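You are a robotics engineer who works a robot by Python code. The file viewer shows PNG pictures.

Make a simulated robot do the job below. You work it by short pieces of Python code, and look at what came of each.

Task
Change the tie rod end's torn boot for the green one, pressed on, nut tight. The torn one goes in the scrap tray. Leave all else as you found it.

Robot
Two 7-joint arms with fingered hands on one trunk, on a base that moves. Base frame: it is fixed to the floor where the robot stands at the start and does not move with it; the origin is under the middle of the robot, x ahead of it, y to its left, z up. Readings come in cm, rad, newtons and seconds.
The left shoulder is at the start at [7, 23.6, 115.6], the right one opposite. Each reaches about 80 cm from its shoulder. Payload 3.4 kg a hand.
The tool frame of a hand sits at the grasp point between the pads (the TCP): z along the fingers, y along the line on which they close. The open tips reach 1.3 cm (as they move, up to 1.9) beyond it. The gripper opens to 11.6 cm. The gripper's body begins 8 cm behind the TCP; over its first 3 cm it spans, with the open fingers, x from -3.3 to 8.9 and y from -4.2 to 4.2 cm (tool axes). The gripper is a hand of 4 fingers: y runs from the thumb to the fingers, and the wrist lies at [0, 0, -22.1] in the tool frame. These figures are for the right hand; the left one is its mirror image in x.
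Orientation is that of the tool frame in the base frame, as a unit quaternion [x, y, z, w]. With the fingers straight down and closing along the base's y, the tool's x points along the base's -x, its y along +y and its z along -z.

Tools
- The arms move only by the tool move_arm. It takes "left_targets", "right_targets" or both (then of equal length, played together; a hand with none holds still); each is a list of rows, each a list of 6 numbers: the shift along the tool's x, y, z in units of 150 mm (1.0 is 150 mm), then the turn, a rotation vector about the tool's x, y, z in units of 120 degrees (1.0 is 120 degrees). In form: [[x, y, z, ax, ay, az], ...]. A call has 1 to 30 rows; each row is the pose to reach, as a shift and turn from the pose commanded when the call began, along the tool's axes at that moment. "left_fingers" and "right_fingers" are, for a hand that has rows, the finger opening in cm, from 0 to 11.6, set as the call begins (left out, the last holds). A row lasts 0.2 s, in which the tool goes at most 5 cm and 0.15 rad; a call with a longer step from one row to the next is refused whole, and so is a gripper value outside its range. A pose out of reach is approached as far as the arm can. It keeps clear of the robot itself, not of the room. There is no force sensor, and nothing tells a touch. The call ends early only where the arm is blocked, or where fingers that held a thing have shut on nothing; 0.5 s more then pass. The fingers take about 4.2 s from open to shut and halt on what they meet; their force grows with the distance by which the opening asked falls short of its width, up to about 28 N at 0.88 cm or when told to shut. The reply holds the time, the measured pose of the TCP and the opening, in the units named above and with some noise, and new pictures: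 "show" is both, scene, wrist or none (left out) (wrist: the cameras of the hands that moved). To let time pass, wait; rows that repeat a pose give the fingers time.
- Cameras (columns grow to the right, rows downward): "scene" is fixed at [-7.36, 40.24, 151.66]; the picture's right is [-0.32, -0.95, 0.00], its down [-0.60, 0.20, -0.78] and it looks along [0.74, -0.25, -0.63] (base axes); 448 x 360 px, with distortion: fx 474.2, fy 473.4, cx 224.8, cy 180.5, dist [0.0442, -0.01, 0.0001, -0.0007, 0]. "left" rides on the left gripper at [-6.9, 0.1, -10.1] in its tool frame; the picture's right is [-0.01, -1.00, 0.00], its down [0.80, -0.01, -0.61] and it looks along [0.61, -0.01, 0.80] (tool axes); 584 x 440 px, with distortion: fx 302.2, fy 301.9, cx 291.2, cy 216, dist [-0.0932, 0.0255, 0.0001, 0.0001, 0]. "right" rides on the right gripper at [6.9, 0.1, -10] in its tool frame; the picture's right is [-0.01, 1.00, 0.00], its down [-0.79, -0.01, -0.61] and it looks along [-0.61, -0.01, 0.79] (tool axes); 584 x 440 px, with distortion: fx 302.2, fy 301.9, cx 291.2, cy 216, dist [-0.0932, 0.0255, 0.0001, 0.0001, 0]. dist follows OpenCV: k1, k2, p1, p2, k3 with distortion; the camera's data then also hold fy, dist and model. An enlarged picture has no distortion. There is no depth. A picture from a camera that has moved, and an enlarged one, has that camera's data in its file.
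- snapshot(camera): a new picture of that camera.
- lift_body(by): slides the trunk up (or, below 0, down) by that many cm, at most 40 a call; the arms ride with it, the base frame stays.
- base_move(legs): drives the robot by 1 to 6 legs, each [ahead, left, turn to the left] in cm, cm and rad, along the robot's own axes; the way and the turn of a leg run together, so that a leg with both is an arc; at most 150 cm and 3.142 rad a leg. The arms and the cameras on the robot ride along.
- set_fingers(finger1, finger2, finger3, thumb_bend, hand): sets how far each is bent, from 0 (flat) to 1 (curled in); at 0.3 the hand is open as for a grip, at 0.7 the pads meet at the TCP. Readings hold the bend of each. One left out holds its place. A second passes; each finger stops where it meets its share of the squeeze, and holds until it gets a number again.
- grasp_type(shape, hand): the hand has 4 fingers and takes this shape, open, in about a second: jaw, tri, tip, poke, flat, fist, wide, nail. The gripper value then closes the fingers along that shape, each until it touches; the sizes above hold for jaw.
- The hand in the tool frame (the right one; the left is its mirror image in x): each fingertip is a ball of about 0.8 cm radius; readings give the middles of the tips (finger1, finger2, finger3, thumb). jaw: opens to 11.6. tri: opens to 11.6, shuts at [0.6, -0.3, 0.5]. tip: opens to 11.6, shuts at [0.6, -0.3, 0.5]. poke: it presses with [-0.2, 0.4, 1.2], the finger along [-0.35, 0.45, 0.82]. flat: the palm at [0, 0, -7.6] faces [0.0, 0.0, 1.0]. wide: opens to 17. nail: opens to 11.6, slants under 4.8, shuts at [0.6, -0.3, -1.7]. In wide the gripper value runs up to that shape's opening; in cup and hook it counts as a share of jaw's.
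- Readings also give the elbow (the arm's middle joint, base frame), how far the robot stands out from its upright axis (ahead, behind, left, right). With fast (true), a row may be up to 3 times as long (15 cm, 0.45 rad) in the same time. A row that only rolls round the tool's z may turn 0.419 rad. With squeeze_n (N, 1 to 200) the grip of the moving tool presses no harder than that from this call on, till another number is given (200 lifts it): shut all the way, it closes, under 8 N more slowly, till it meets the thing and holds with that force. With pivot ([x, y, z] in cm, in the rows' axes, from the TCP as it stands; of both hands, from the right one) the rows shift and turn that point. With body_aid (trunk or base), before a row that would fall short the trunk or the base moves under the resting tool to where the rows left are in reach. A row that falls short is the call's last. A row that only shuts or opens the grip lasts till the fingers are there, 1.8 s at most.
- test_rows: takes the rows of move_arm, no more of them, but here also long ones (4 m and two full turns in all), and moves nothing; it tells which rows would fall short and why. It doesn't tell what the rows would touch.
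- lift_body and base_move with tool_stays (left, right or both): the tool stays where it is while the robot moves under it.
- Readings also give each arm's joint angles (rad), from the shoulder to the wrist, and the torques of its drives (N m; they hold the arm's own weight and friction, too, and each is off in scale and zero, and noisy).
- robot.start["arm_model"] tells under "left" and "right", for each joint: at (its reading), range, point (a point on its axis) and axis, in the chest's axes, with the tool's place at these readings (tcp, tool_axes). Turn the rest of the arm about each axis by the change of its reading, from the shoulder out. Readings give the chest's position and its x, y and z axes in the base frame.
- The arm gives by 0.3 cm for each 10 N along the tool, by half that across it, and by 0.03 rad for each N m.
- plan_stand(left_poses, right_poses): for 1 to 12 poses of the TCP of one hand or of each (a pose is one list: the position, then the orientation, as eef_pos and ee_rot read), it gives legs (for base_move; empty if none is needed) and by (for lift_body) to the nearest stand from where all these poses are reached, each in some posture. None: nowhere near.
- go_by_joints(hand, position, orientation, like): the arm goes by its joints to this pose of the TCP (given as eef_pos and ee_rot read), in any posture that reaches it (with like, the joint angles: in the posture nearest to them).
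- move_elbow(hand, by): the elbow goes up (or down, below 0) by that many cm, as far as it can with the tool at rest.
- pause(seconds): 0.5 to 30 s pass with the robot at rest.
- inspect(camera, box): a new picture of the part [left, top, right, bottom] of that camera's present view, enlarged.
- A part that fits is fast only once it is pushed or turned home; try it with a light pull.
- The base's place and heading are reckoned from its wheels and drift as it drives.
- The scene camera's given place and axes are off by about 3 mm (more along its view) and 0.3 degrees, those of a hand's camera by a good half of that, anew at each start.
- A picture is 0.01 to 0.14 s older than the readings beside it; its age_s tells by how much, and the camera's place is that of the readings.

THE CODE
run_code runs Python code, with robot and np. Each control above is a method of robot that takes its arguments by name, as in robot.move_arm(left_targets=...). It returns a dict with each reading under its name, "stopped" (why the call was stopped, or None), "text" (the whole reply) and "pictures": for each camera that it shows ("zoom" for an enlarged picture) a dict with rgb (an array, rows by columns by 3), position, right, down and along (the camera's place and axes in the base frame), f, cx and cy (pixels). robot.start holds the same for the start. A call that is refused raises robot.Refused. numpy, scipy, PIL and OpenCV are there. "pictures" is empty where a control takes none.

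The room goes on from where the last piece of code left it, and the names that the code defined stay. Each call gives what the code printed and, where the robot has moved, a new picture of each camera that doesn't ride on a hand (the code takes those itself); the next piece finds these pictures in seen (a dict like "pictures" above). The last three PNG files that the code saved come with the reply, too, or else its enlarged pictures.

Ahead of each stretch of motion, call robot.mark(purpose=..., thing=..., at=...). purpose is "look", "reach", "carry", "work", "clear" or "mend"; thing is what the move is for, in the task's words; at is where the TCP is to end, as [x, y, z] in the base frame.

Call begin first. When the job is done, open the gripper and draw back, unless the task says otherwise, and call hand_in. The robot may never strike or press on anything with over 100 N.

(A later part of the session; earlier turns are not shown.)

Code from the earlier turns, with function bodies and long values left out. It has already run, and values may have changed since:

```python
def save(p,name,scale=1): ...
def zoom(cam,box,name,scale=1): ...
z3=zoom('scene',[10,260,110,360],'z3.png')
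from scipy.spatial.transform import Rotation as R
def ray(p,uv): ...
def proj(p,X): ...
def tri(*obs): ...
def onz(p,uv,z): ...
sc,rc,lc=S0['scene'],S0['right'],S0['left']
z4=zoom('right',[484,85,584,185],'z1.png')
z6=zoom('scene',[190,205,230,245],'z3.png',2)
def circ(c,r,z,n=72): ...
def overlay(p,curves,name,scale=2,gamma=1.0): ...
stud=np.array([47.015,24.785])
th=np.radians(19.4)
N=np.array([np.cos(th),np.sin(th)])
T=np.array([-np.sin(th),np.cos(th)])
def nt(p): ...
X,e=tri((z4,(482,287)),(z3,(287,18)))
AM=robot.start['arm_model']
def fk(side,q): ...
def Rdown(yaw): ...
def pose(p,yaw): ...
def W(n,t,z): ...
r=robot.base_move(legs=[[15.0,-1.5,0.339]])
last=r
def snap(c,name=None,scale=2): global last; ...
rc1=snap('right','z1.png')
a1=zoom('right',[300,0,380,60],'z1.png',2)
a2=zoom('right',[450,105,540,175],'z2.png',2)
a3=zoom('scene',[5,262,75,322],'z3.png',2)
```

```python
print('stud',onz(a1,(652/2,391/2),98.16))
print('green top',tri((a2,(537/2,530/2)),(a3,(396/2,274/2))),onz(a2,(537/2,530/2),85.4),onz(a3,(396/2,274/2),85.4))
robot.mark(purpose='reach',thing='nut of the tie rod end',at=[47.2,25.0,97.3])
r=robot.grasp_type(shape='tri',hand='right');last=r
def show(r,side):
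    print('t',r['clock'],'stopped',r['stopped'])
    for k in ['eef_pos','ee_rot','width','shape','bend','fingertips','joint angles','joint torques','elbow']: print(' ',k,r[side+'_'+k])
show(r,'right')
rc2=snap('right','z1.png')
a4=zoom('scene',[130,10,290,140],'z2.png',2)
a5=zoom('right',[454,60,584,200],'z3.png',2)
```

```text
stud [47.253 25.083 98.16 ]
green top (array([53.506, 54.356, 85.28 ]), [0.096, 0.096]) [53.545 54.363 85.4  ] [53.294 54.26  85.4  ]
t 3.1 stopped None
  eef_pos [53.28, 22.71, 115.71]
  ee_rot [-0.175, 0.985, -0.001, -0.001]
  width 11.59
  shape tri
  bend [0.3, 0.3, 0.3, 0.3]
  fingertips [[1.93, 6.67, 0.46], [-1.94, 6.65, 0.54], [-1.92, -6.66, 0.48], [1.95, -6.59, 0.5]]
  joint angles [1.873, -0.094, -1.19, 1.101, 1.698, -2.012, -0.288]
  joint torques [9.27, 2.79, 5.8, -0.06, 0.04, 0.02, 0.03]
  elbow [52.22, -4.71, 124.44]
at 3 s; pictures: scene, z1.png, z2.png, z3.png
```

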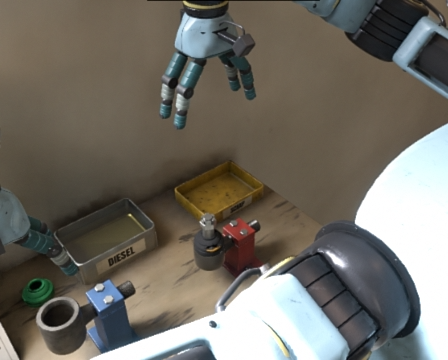

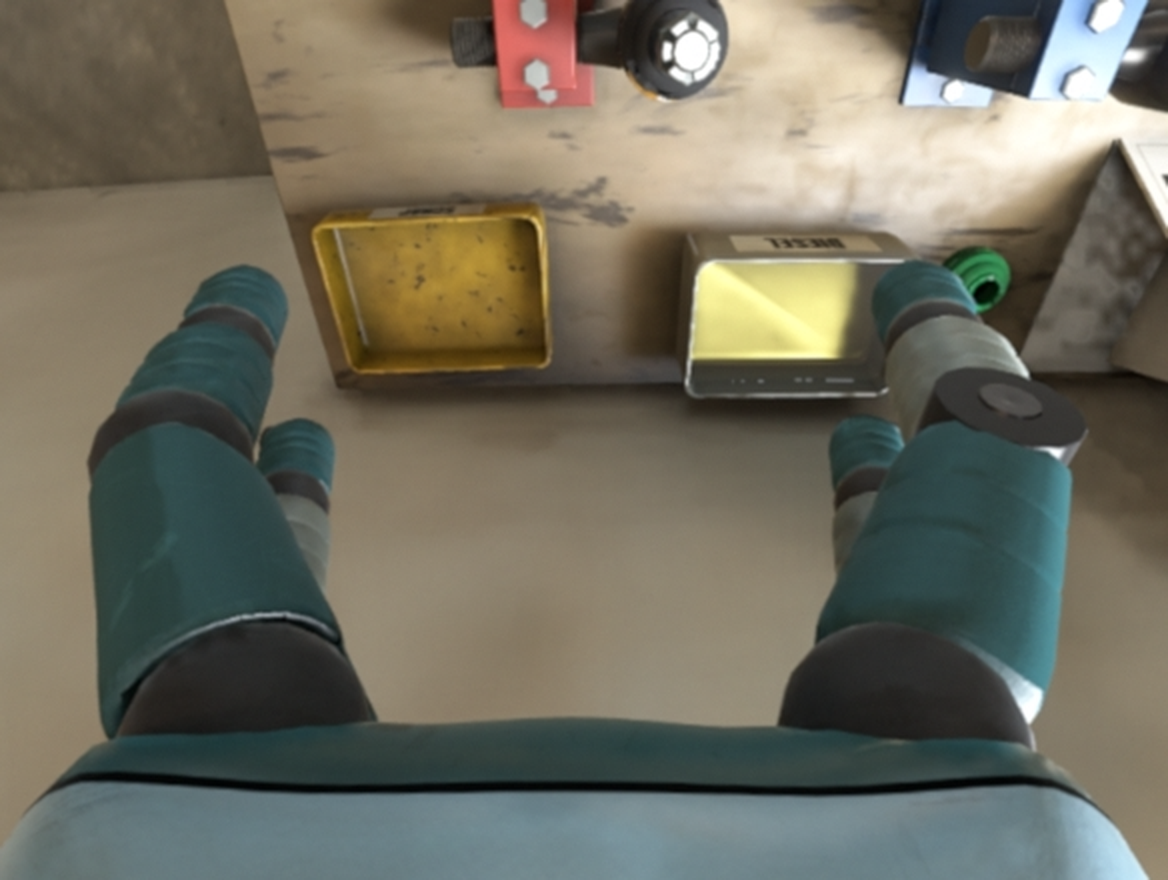

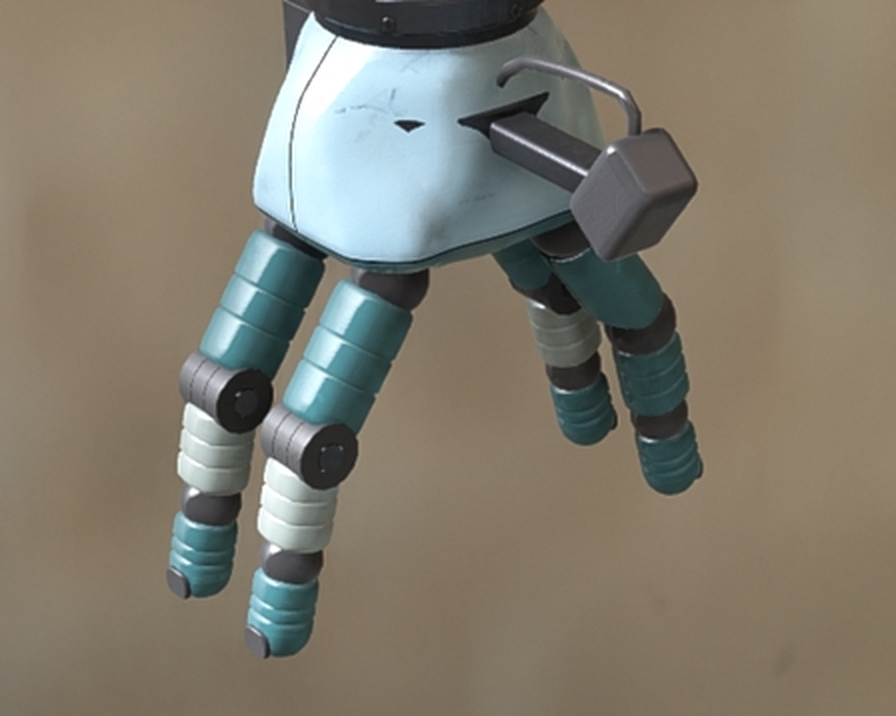

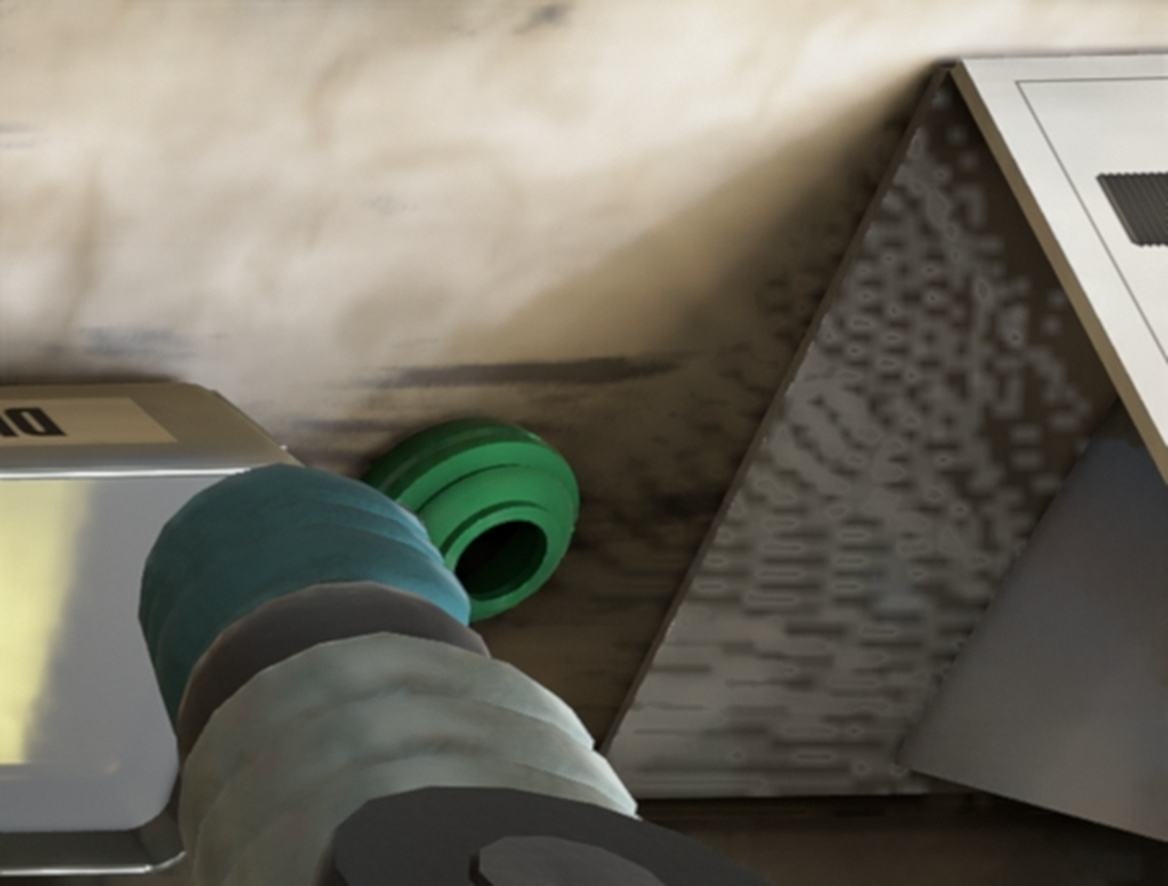

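```python
from scipy.spatial.transform import Slerp
CMD={}
def sync(side,r=None):
    r=r or last
    CMD[side]=(np.array(r[side+'_eef_pos'],float),R.from_quat(r[side+'_ee_rot']))
sync('left');sync('right')
def yaw_of(Rr):
    y=Rr.as_matrix()[:,1];return np.arctan2(y[1],y[0])-np.pi/2
def rows_from(side,poses):
    p0,R0=CMD[side];rows=[];prev=np.zeros(3)
    for p,Rr in poses:
        rv=(R0.inv()*Rr).as_rotvec();n=np.linalg.norm(rv)
        if n>1e-6:
            c=[rv*(1+2*np.pi*k/n) for k in (-1,0,1)];rv=min(c,key=lambda v:np.linalg.norm(v-prev))
        prev=rv
        rows.append([float(x) for x in (*(R0.inv().apply(np.array(p)-p0)/15),*(rv/np.radians(120)))])
    return rows
LOG=[]
def go(side,poses,fingers=None,**kw):
    global last
    a={side+'_targets':rows_from(side,poses)}
    if fingers is not None:a[side+'_fingers']=fingers
    r=robot.move_arm(**a,**kw);last=r;LOG.append(r)
    CMD[side]=(np.array(poses[-1][0],float),poses[-1][1])
    if r['stopped']: print('STOPPED',r['stopped']); sync(side)
    return r
def ease(n):
    s=np.arange(1,n+1)/n;return 0.5*s+0.5*(3*s*s-2*s**3)
p0,R0=CMD['right'];y0=yaw_of(R0);print(y0)
studR=np.array([47.253,25.083])
y1=np.radians(-100)
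p1=np.array([*studR,103.0])-Rdown(y1).apply([0.9,-0.1,0])
poses=[(p0+(p1-p0)*s,R0*R.from_euler('z',-(y1-y0)*s)) for s in ease(13)]
robot.mark(purpose='reach',thing='nut of the tie rod end',at=[float(x) for x in p1])
try:
    r=go('right',poses,4.4);show(r,'right')
    rc3=snap('right','z1.png')
    a6=zoom('scene',[160,150,260,260],'z2.png',2)
except robot.Refused as e: print(e)
```

```text
0.35166242817158233
row 3 steps farther than a row can; nothing moved
at 3 s; pictures: scene
```

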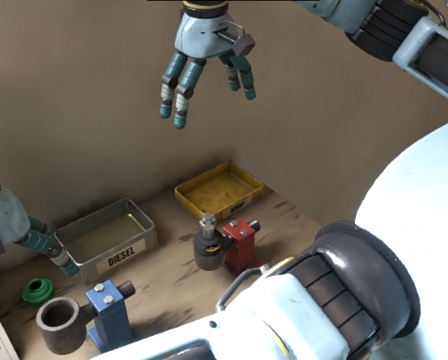

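```python
def lin(n): return np.arange(1,n+1)/n
poses=[(p0+(p1-p0)*s,Rdown(y0+(y1-y0)*u)) for s,u in zip(ease(15),lin(15))]
r=go('right',poses,4.4);show(r,'right');print(p1)
rc3=snap('right','z1.png')
a6=zoom('scene',[160,150,260,260],'z2.png',2)
```

```text
t 7.4 stopped None
  eef_pos [47.29, 24.12, 103.05]
  ee_rot [0.765, 0.644, 0.001, 0.001]
  width 4.41
  shape tri
  bend [0.55, 0.55, 0.55, 0.55]
  fingertips [[1.9, 3.09, 0.56], [-1.9, 2.97, 0.49], [-1.95, -2.95, 0.5], [1.85, -3.06, 0.41]]
  joint angles [1.922, -0.037, -1.609, 1.466, 1.92, -1.557, 2.016]
  joint torques [8.8, 3.91, 7.01, -1.35, 0.05, 0.06, 0.04]
  elbow [52.6, -5.82, 124.69]
[ 47.195  24.179 103.   ]
at 7 s; pictures: scene, z1.png, z2.png
```

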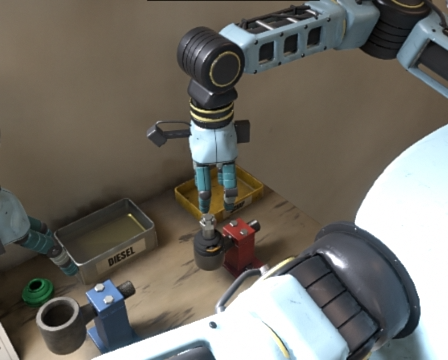

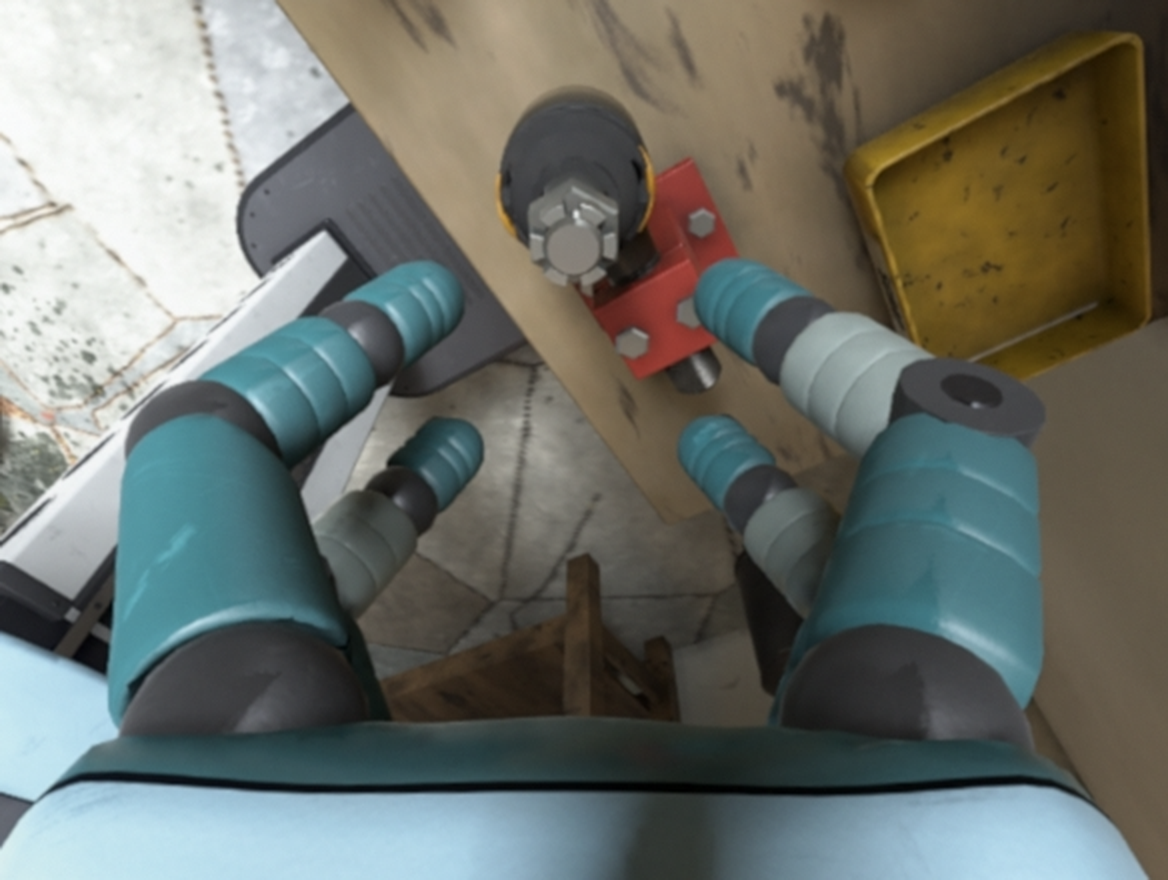

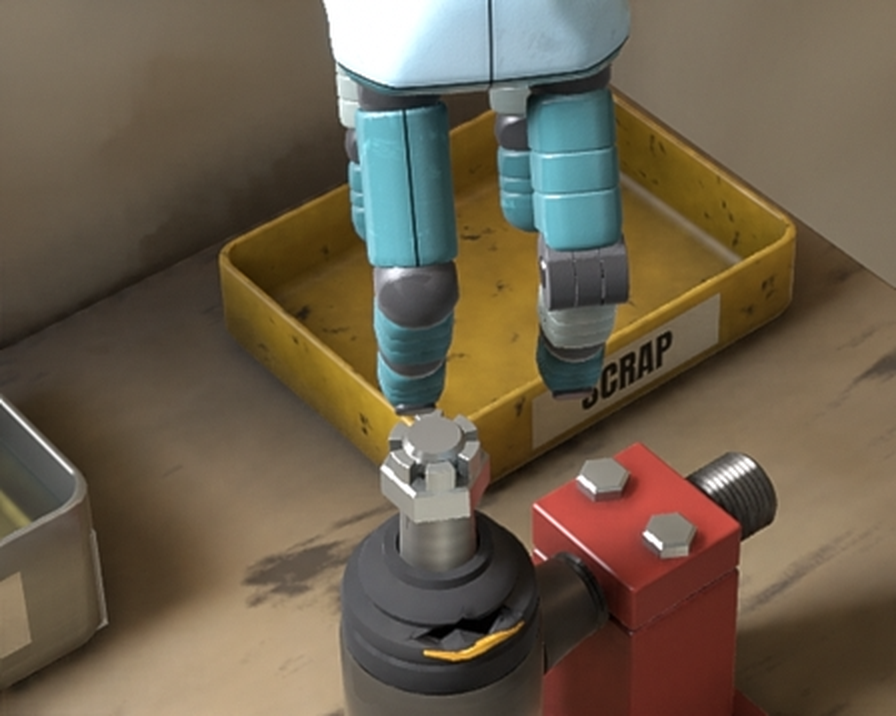

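```python
b1=zoom('right',[245,80,335,150],'z1.png',2)
def tips(r,side):
    return np.array(r[side+'_eef_pos'])+R.from_quat(r[side+'_ee_rot']).apply(np.array(r[side+'_fingertips']))
def sph(p,c,rad):
    d=c-np.array(p['position']);L=np.linalg.norm(d);d/=L
    u=np.cross(d,p['right']);u/=np.linalg.norm(u);v=np.cross(d,u);a=np.linspace(0,2*np.pi,49)
    rr=rad*L/np.sqrt(L*L-rad*rad)
    return c+rr*(np.outer(np.cos(a),u)+np.outer(np.sin(a),v))
def hexa(c,z,ang,rad=1.386):
    a=np.radians(ang+60*np.arange(7));return np.stack([c[0]+rad*np.cos(a),c[1]+rad*np.sin(a),np.full(7,z)],1)
b2=zoom('right',[170,70,410,250],'z2.png',2)
overlay(b2,[sph(b2,t,0.8) for t in tips(last,'right')]+[circ(studR,0.68,98.16),hexa(studR,96.35,20),hexa(studR,97.25,20)],'z2.png',2)
print(b1['position'],b2['position'],rc3['position'])
```

```text
[ 48.43  30.85 113.16] [ 48.43  30.85 113.16] [ 48.43  30.85 113.16]
at 7 s; pictures: z1.png, z2.png
```

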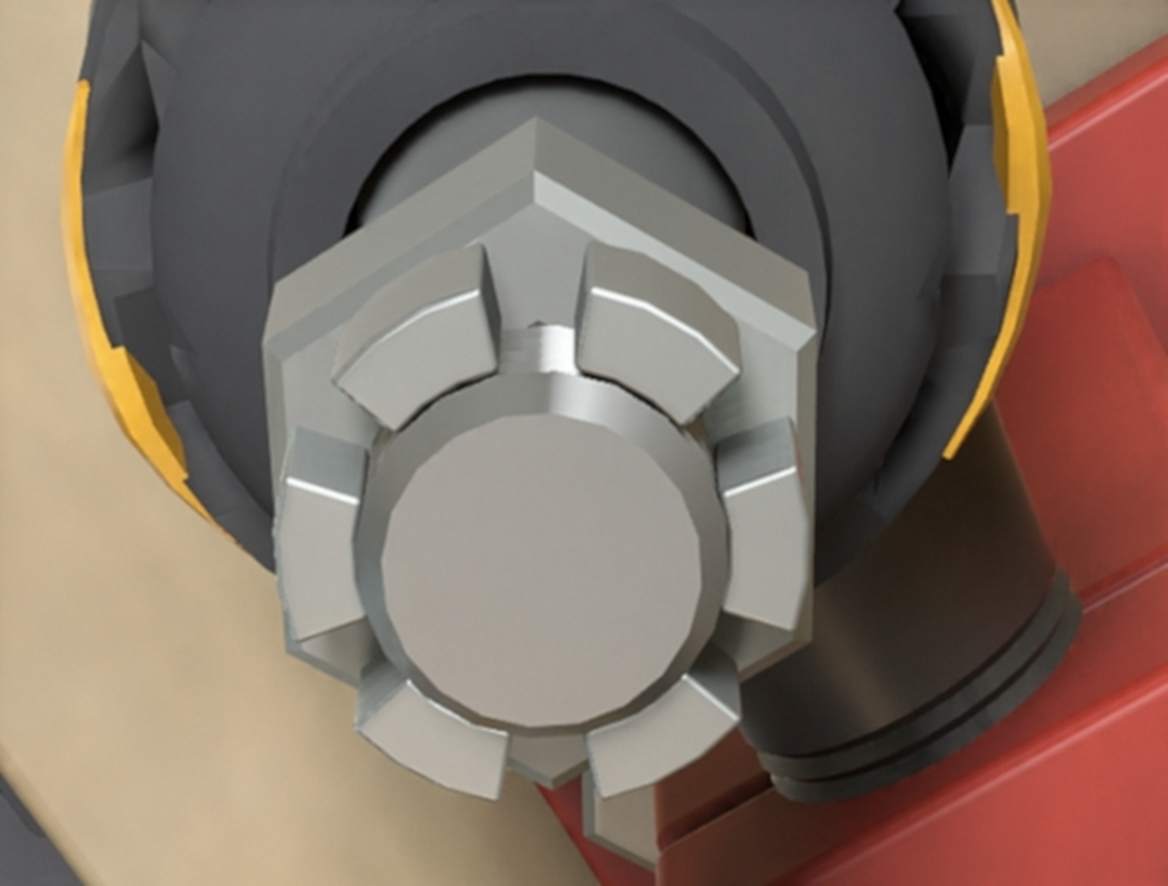

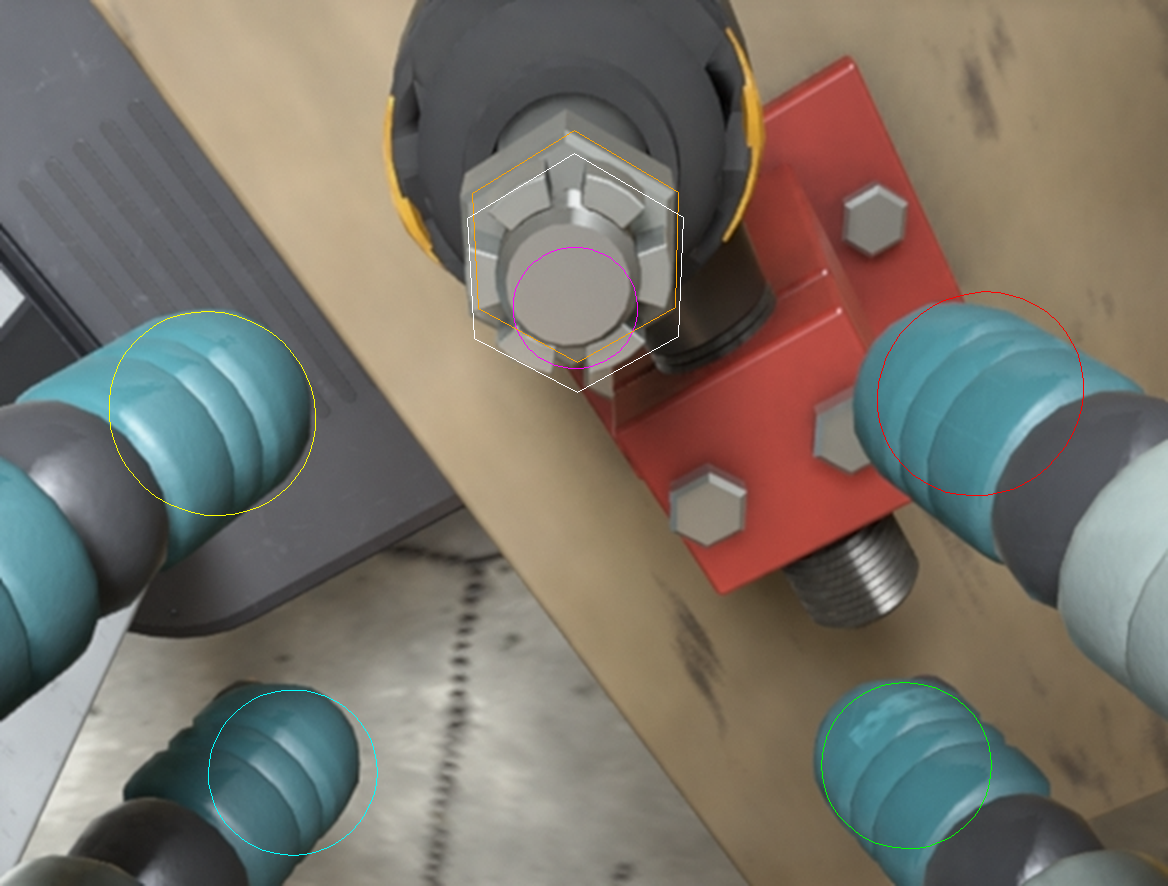

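```python
def corr(p,dy=0.1,dx=0.0):
    q=dict(p);q['position']=np.array(p['position'])+dy*np.array(p['right'])+dx*np.array(p['down']);return q
print(tri((a1,(652/2,391/2)),(b1,(541/2,569/2))))
print(tri((corr(a1),(652/2,391/2)),(corr(b1),(541/2,569/2))))
for z in [97.8,98.0,98.16,98.3]:
    print(z,onz(corr(b1),(541/2,569/2),z),onz(corr(a1),(652/2,391/2),z), 'dia',np.linalg.norm(onz(b1,(382/2,569/2),z)-onz(b1,(701/2,569/2),z)),np.linalg.norm(onz(a1,(537/2,391/2),z)-onz(a1,(768/2,391/2),z)))
for z in [96.8,97.0,97.2,97.4]:
    print(z,'AF',np.linalg.norm(onz(b1,(263/2,345/2),z)-onz(b1,(817/2,330/2),z)),np.linalg.norm(onz(a1,(440/2,250/2),z)-onz(a1,(841/2,237/2),z)))
print(np.linalg.norm(onz(z6,(263/2,301/2),97.25)-onz(z6,(564/2,270/2),97.25))*np.cos(np.pi/6), np.linalg.norm(onz(z6,(335/2,209/2),98.16)-onz(z6,(486/2,209/2),98.16)))
print('red bolt',tri((corr(b2),(707/2,511/2)),(corr(rc1),(533/2,12/2))))
print('base bolt',tri((corr(b2),(875/2,222/2)),(corr(rc1),(546/2,95/2))))
```

```text
(array([47.224, 25.179, 97.632]), [0.038, 0.038])
(array([47.261, 25.232, 97.794]), [0.037, 0.037])
97.8 [47.298 25.229 97.8  ] [47.225 25.238 97.8  ] dia 1.3586551776466802 1.3745131299484976
98.0 [47.314 25.302 98.   ] [47.222 25.204 98.   ] dia 1.3409643550210728 1.3647091846564234
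98.16 [47.327 25.36  98.16 ] [47.219 25.177 98.16 ] dia 1.3268116969205868 1.3568660284227638
98.3 [47.338 25.411 98.3  ] [47.217 25.154 98.3  ] dia 1.3144281210826594 1.3500032667183137
96.8 AF 2.420181137083166 2.4189053555630124
97.0 AF 2.390594570615161 2.402246227769878
97.2 AF 2.361008004147149 2.385587099976746
97.4 AF 2.3314214376791362 2.3689279721836143
2.41807540297832 1.381757045867104
red bolt (array([48.384, 18.414, 91.253]), [0.026, 0.026])
base bolt (array([52.76 , 20.076, 83.313]), [0.052, 0.052])
at 7 s; pictures: none, as the robot has not moved
```

```python
studR=np.array([47.27,25.22])
PIV=np.array([1.9,0,0.5])
def nutpose(yaw,zball,xy=None):
    xy=studR if xy is None else xy
    return np.array([*xy,zball])-Rdown(yaw).apply(PIV),Rdown(yaw)
p0,R0=CMD['right'];p1,R1=nutpose(y1,96.65)
robot.mark(purpose='reach',thing='nut of the tie rod end',at=[float(x) for x in p1])
poses=[(np.array([*(p0+(p1-p0)*min(1,1.8*s))[:2],(p0+(p1-p0)*s)[2]]),R1) for s in ease(5)]
r=go('right',poses,3.4);show(r,'right');print(p1)
b3=zoom('right',[200,80,380,215],'z1.png',2)
overlay(corr(b3),[sph(b3,t,0.8) for t in tips(last,'right')]+[circ(studR,0.68,97.85),hexa(studR,96.05,20),hexa(studR,96.95,20)],'z1.png',2)
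a6=zoom('scene',[180,195,240,255],'z2.png',2)
```

```text
t 9.0 stopped None
  eef_pos [47.08, 23.35, 97.33]
  ee_rot [0.765, 0.644, 0.0, 0.002]
  width 3.26
  shape tri
  bend [0.59, 0.59, 0.59, 0.58]
  fingertips [[1.91, 2.43, 0.38], [-1.93, 2.52, 0.47], [-1.78, -2.34, 0.56], [1.9, -2.55, 0.48]]
  joint angles [1.831, -0.012, -1.688, 1.564, 1.829, -1.457, 2.068]
  joint torques [8.19, 2.14, 7.0, -0.99, -0.02, 0.16, 0.04]
  elbow [53.83, -6.62, 122.37]
[46.94  23.349 97.15 ]
at 9 s; pictures: scene, z1.png, z2.png
```

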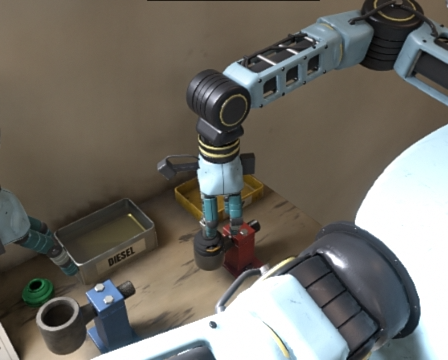

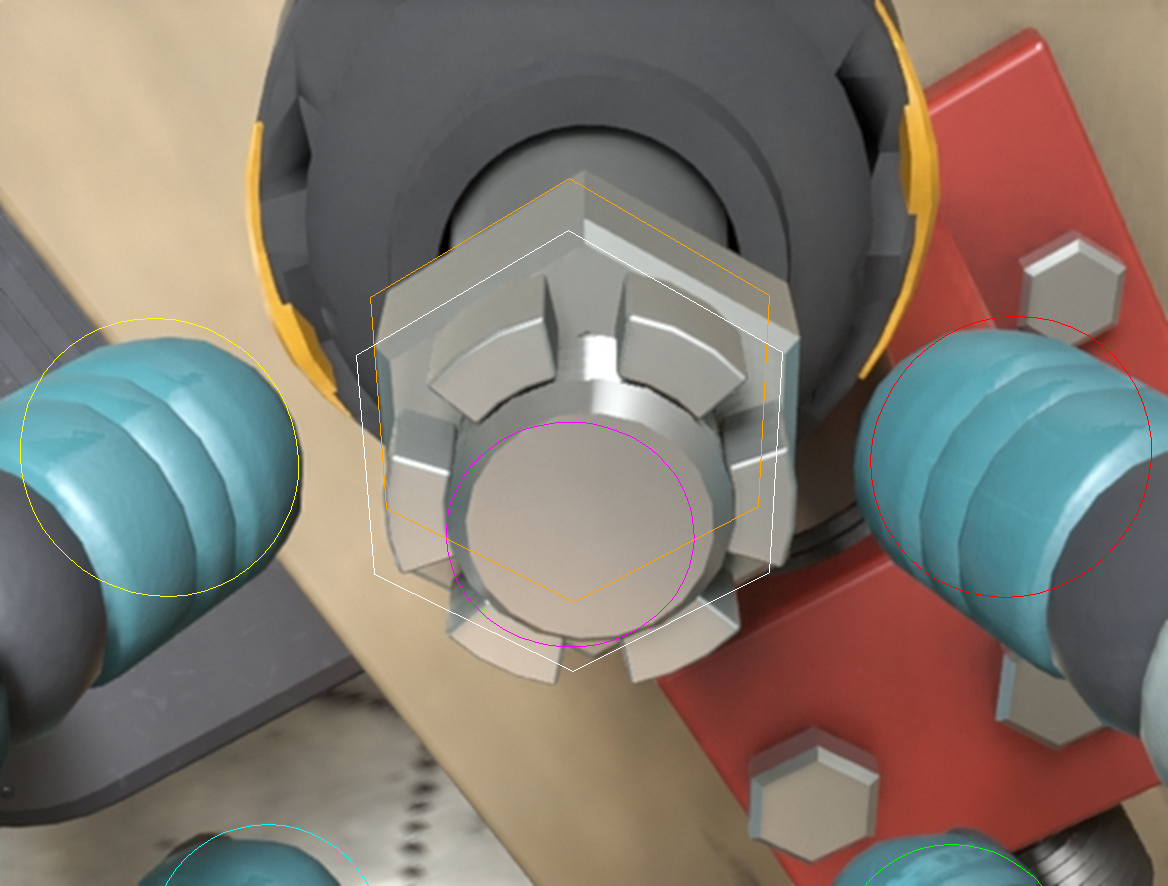

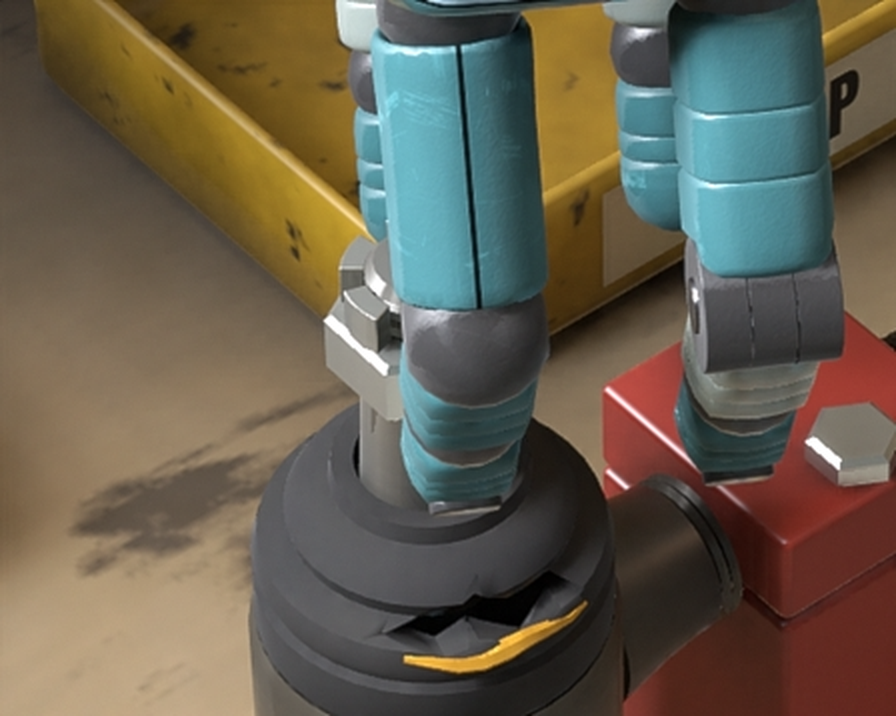

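```python
studR=np.array([47.35,25.33])
p1,R1=nutpose(y1,96.6)
r=go('right',[(p1,R1)],1.3);show(r,'right');print(p1)
b4=zoom('right',[200,80,380,215],'z1.png',2)
rc4=snap('right','z3.png')
a6=zoom('scene',[180,195,240,255],'z2.png',2)
```

```text
t 9.7 stopped None
  eef_pos [46.99, 23.28, 97.23]
  ee_rot [0.765, 0.644, 0.0, 0.002]
  width 1.97
  shape tri
  bend [0.62, 0.69, 0.69, 0.62]
  fingertips [[1.9, 1.82, 0.48], [-1.9, 1.01, 0.23], [-1.95, -1.02, 0.26], [1.83, -2.03, 0.58]]
  joint angles [1.829, -0.014, -1.689, 1.557, 1.829, -1.457, 2.061]
  joint torques [8.85, 2.71, 7.17, -1.72, -0.49, 0.36, 0.11]
  elbow [53.43, -6.61, 121.98]
[47.02  23.459 97.1  ]
at 10 s; pictures: scene, z1.png, z3.png, z2.png
```

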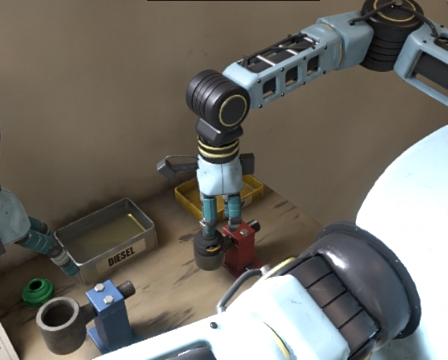

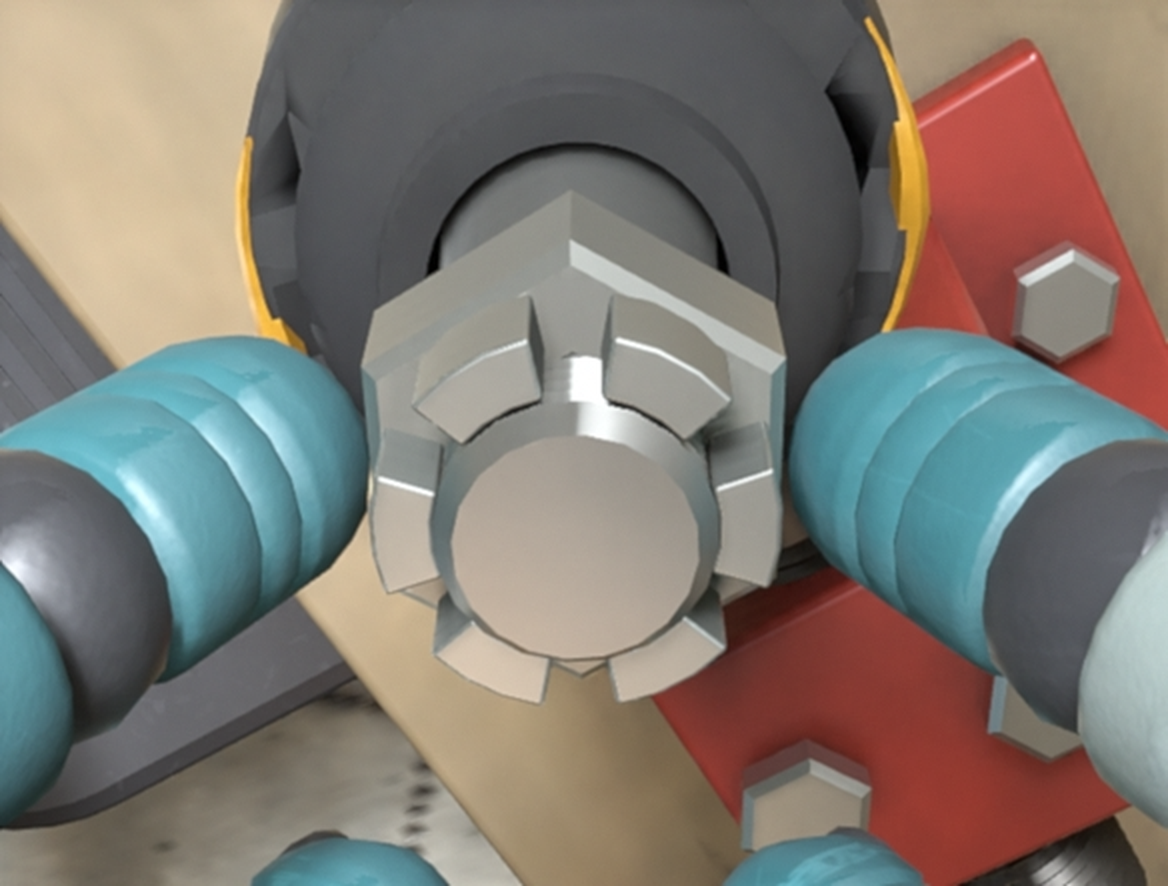

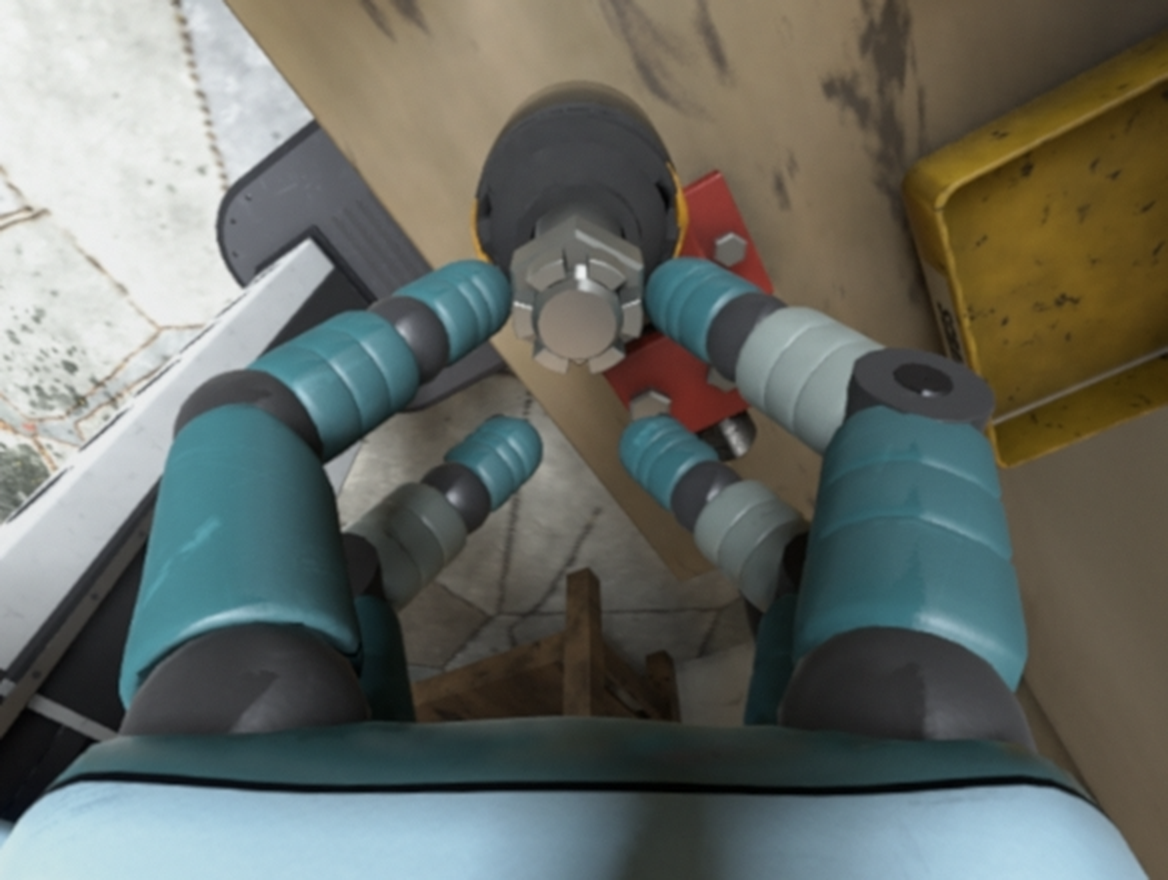

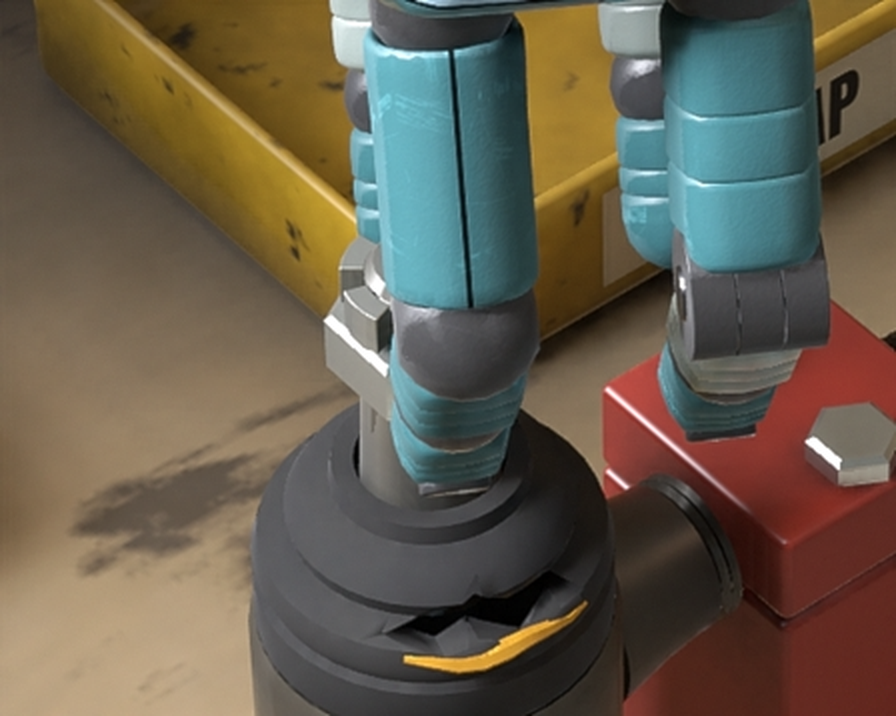

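```python
def roll(side,angs,dzs=None,fingers=None,piv=PIV,**kw):
    # angs: cumulative yaw (base sense), dzs: cumulative rise
    global last
    p0,R0=CMD[side]
    if dzs is None:dzs=np.zeros(len(angs))
    rows=[[0.,0.,float(-dz/15),0.,0.,float(-a/np.radians(120))] for a,dz in zip(angs,dzs)]
    a={side+'_targets':rows,'pivot':[float(x) for x in piv]}
    if fingers is not None:a[side+'_fingers']=fingers
    r=robot.move_arm(**a,**kw);last=r;LOG.append(r)
    R1=R0*R.from_euler('z',-angs[-1])
    CMD[side]=(p0+R0.apply(piv+np.array([0,0,-dzs[-1]]))-R1.apply(piv),R1)
    if r['stopped']: print('STOPPED',r['stopped']); sync(side)
    return r
def rep(side='right'):
    show(last,side)
    Rm=R.from_quat(last[side+'_ee_rot'])
    print('  yaw meas/cmd',np.degrees(yaw_of(Rm)).round(1),np.degrees(yaw_of(CMD[side][1])).round(1),'cmd',CMD[side][0],'pinch',np.array(last[side+'_eef_pos'])+Rm.apply(PIV))
robot.mark(purpose='work',thing='nut of the tie rod end',at=[float(x) for x in nutpose(y1+np.radians(90),96.6)[0]])
r=roll('right',np.radians([5,12,22,35,52,72,90]));rep()
b5=zoom('right',[200,80,380,215],'z1.png',2)
a6=zoom('scene',[190,205,230,245],'z2.png',2)
```

```text
Traceback (most recent call last):
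  File "code15", line 20, in <module>
    r=roll('right',np.radians([5,12,22,35,52,72,90]));rep()
  File "code15", line 10, in roll
    r=robot.move_arm(**a,**kw);last=r;LOG.append(r)
Refused: row 3 steps farther than a row can; nothing moved
at 10 s; pictures: scene
```

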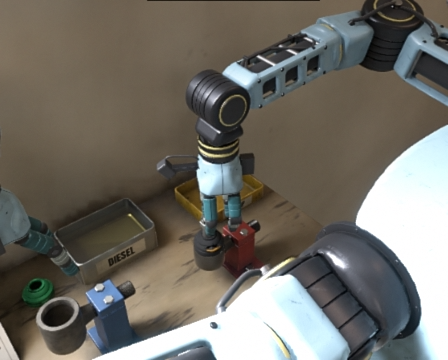

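```python
r=roll('right',np.radians(np.linspace(6,90,11)));rep()
b5=zoom('right',[200,80,380,215],'z1.png',2)
a6=zoom('scene',[190,205,230,245],'z2.png',2)
```

```text
t 12.6 stopped None
  eef_pos [49.19, 24.91, 97.27]
  ee_rot [0.089, 0.996, -0.002, 0.0]
  width 1.89
  shape tri
  bend [0.63, 0.72, 0.72, 0.63]
  fingertips [[1.9, 1.86, 0.44], [-1.86, 0.72, 0.14], [-1.83, -0.73, 0.09], [1.87, -1.73, 0.38]]
  joint angles [1.735, -0.049, -1.621, 1.426, 1.74, -1.539, 0.424]
  joint torques [9.4, 3.04, 7.39, -0.95, -0.17, -0.08, -0.04]
  elbow [53.93, -5.69, 119.94]
  yaw meas/cmd -10.2 -10.0 cmd [49.221 25.    97.1  ] pinch [47.32  25.245 96.769]
at 13 s; pictures: scene, z1.png, z2.png
```

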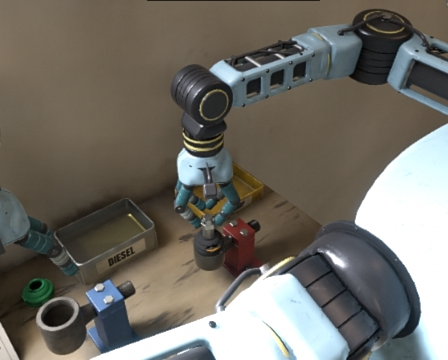

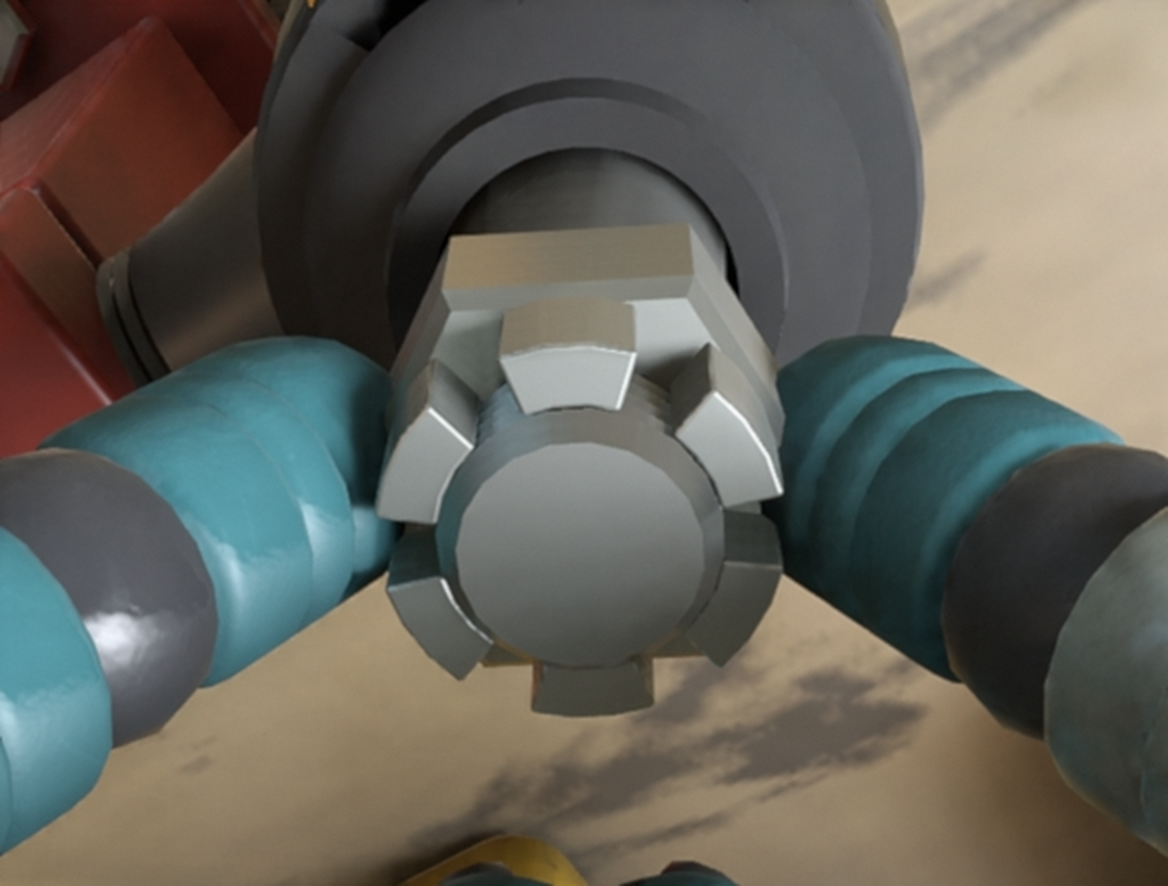

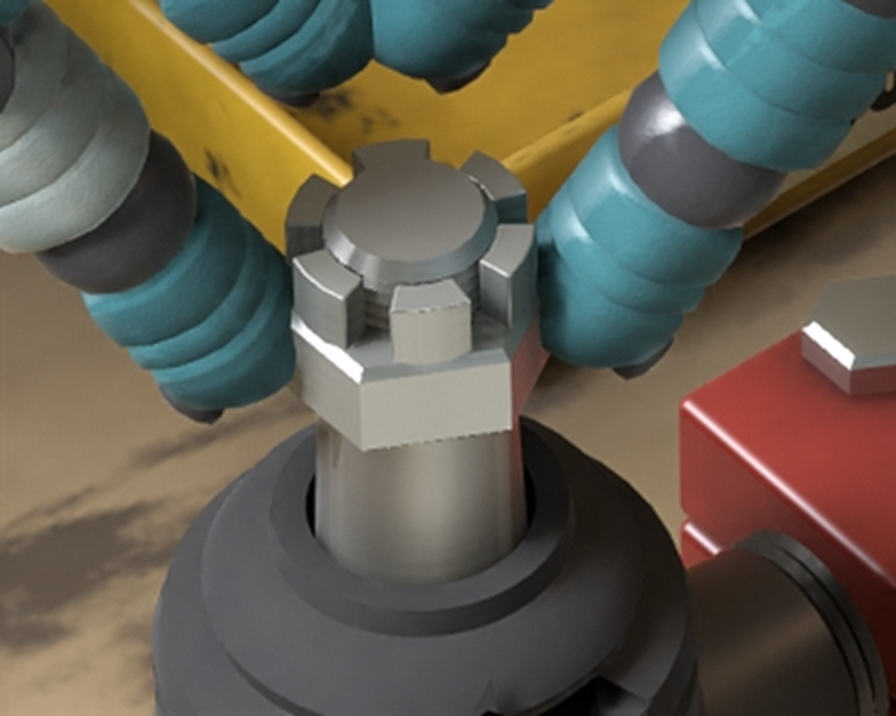

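```python
robot.mark(purpose='work',thing='nut of the tie rod end',at=[float(x) for x in nutpose(y1+np.radians(270),96.7)[0]])
r=roll('right',np.radians(180)*lin(22),0.1*lin(22));rep()
b6=zoom('right',[200,80,380,215],'z1.png',2)
a7=zoom('scene',[190,205,230,245],'z2.png',2)
```

```text
t 17.6 stopped None
  eef_pos [45.53, 25.67, 97.21]
  ee_rot [0.996, -0.085, 0.001, 0.001]
  width 1.88
  shape tri
  bend [0.64, 0.72, 0.72, 0.63]
  fingertips [[1.86, 1.71, 0.43], [-1.83, 0.58, 0.0], [-1.88, -0.44, -0.01], [1.87, -1.73, 0.38]]
  joint angles [1.653, -0.101, -1.525, 1.473, 1.646, -1.616, -2.615]
  joint torques [8.22, 2.13, 7.0, 0.28, 0.3, -0.78, 0.02]
  elbow [53.52, -4.28, 117.75]
  yaw meas/cmd -189.8 -190.0 cmd [45.479 25.66  97.2  ] pinch [47.403 25.347 96.714]
at 18 s; pictures: scene, z1.png, z2.png
```

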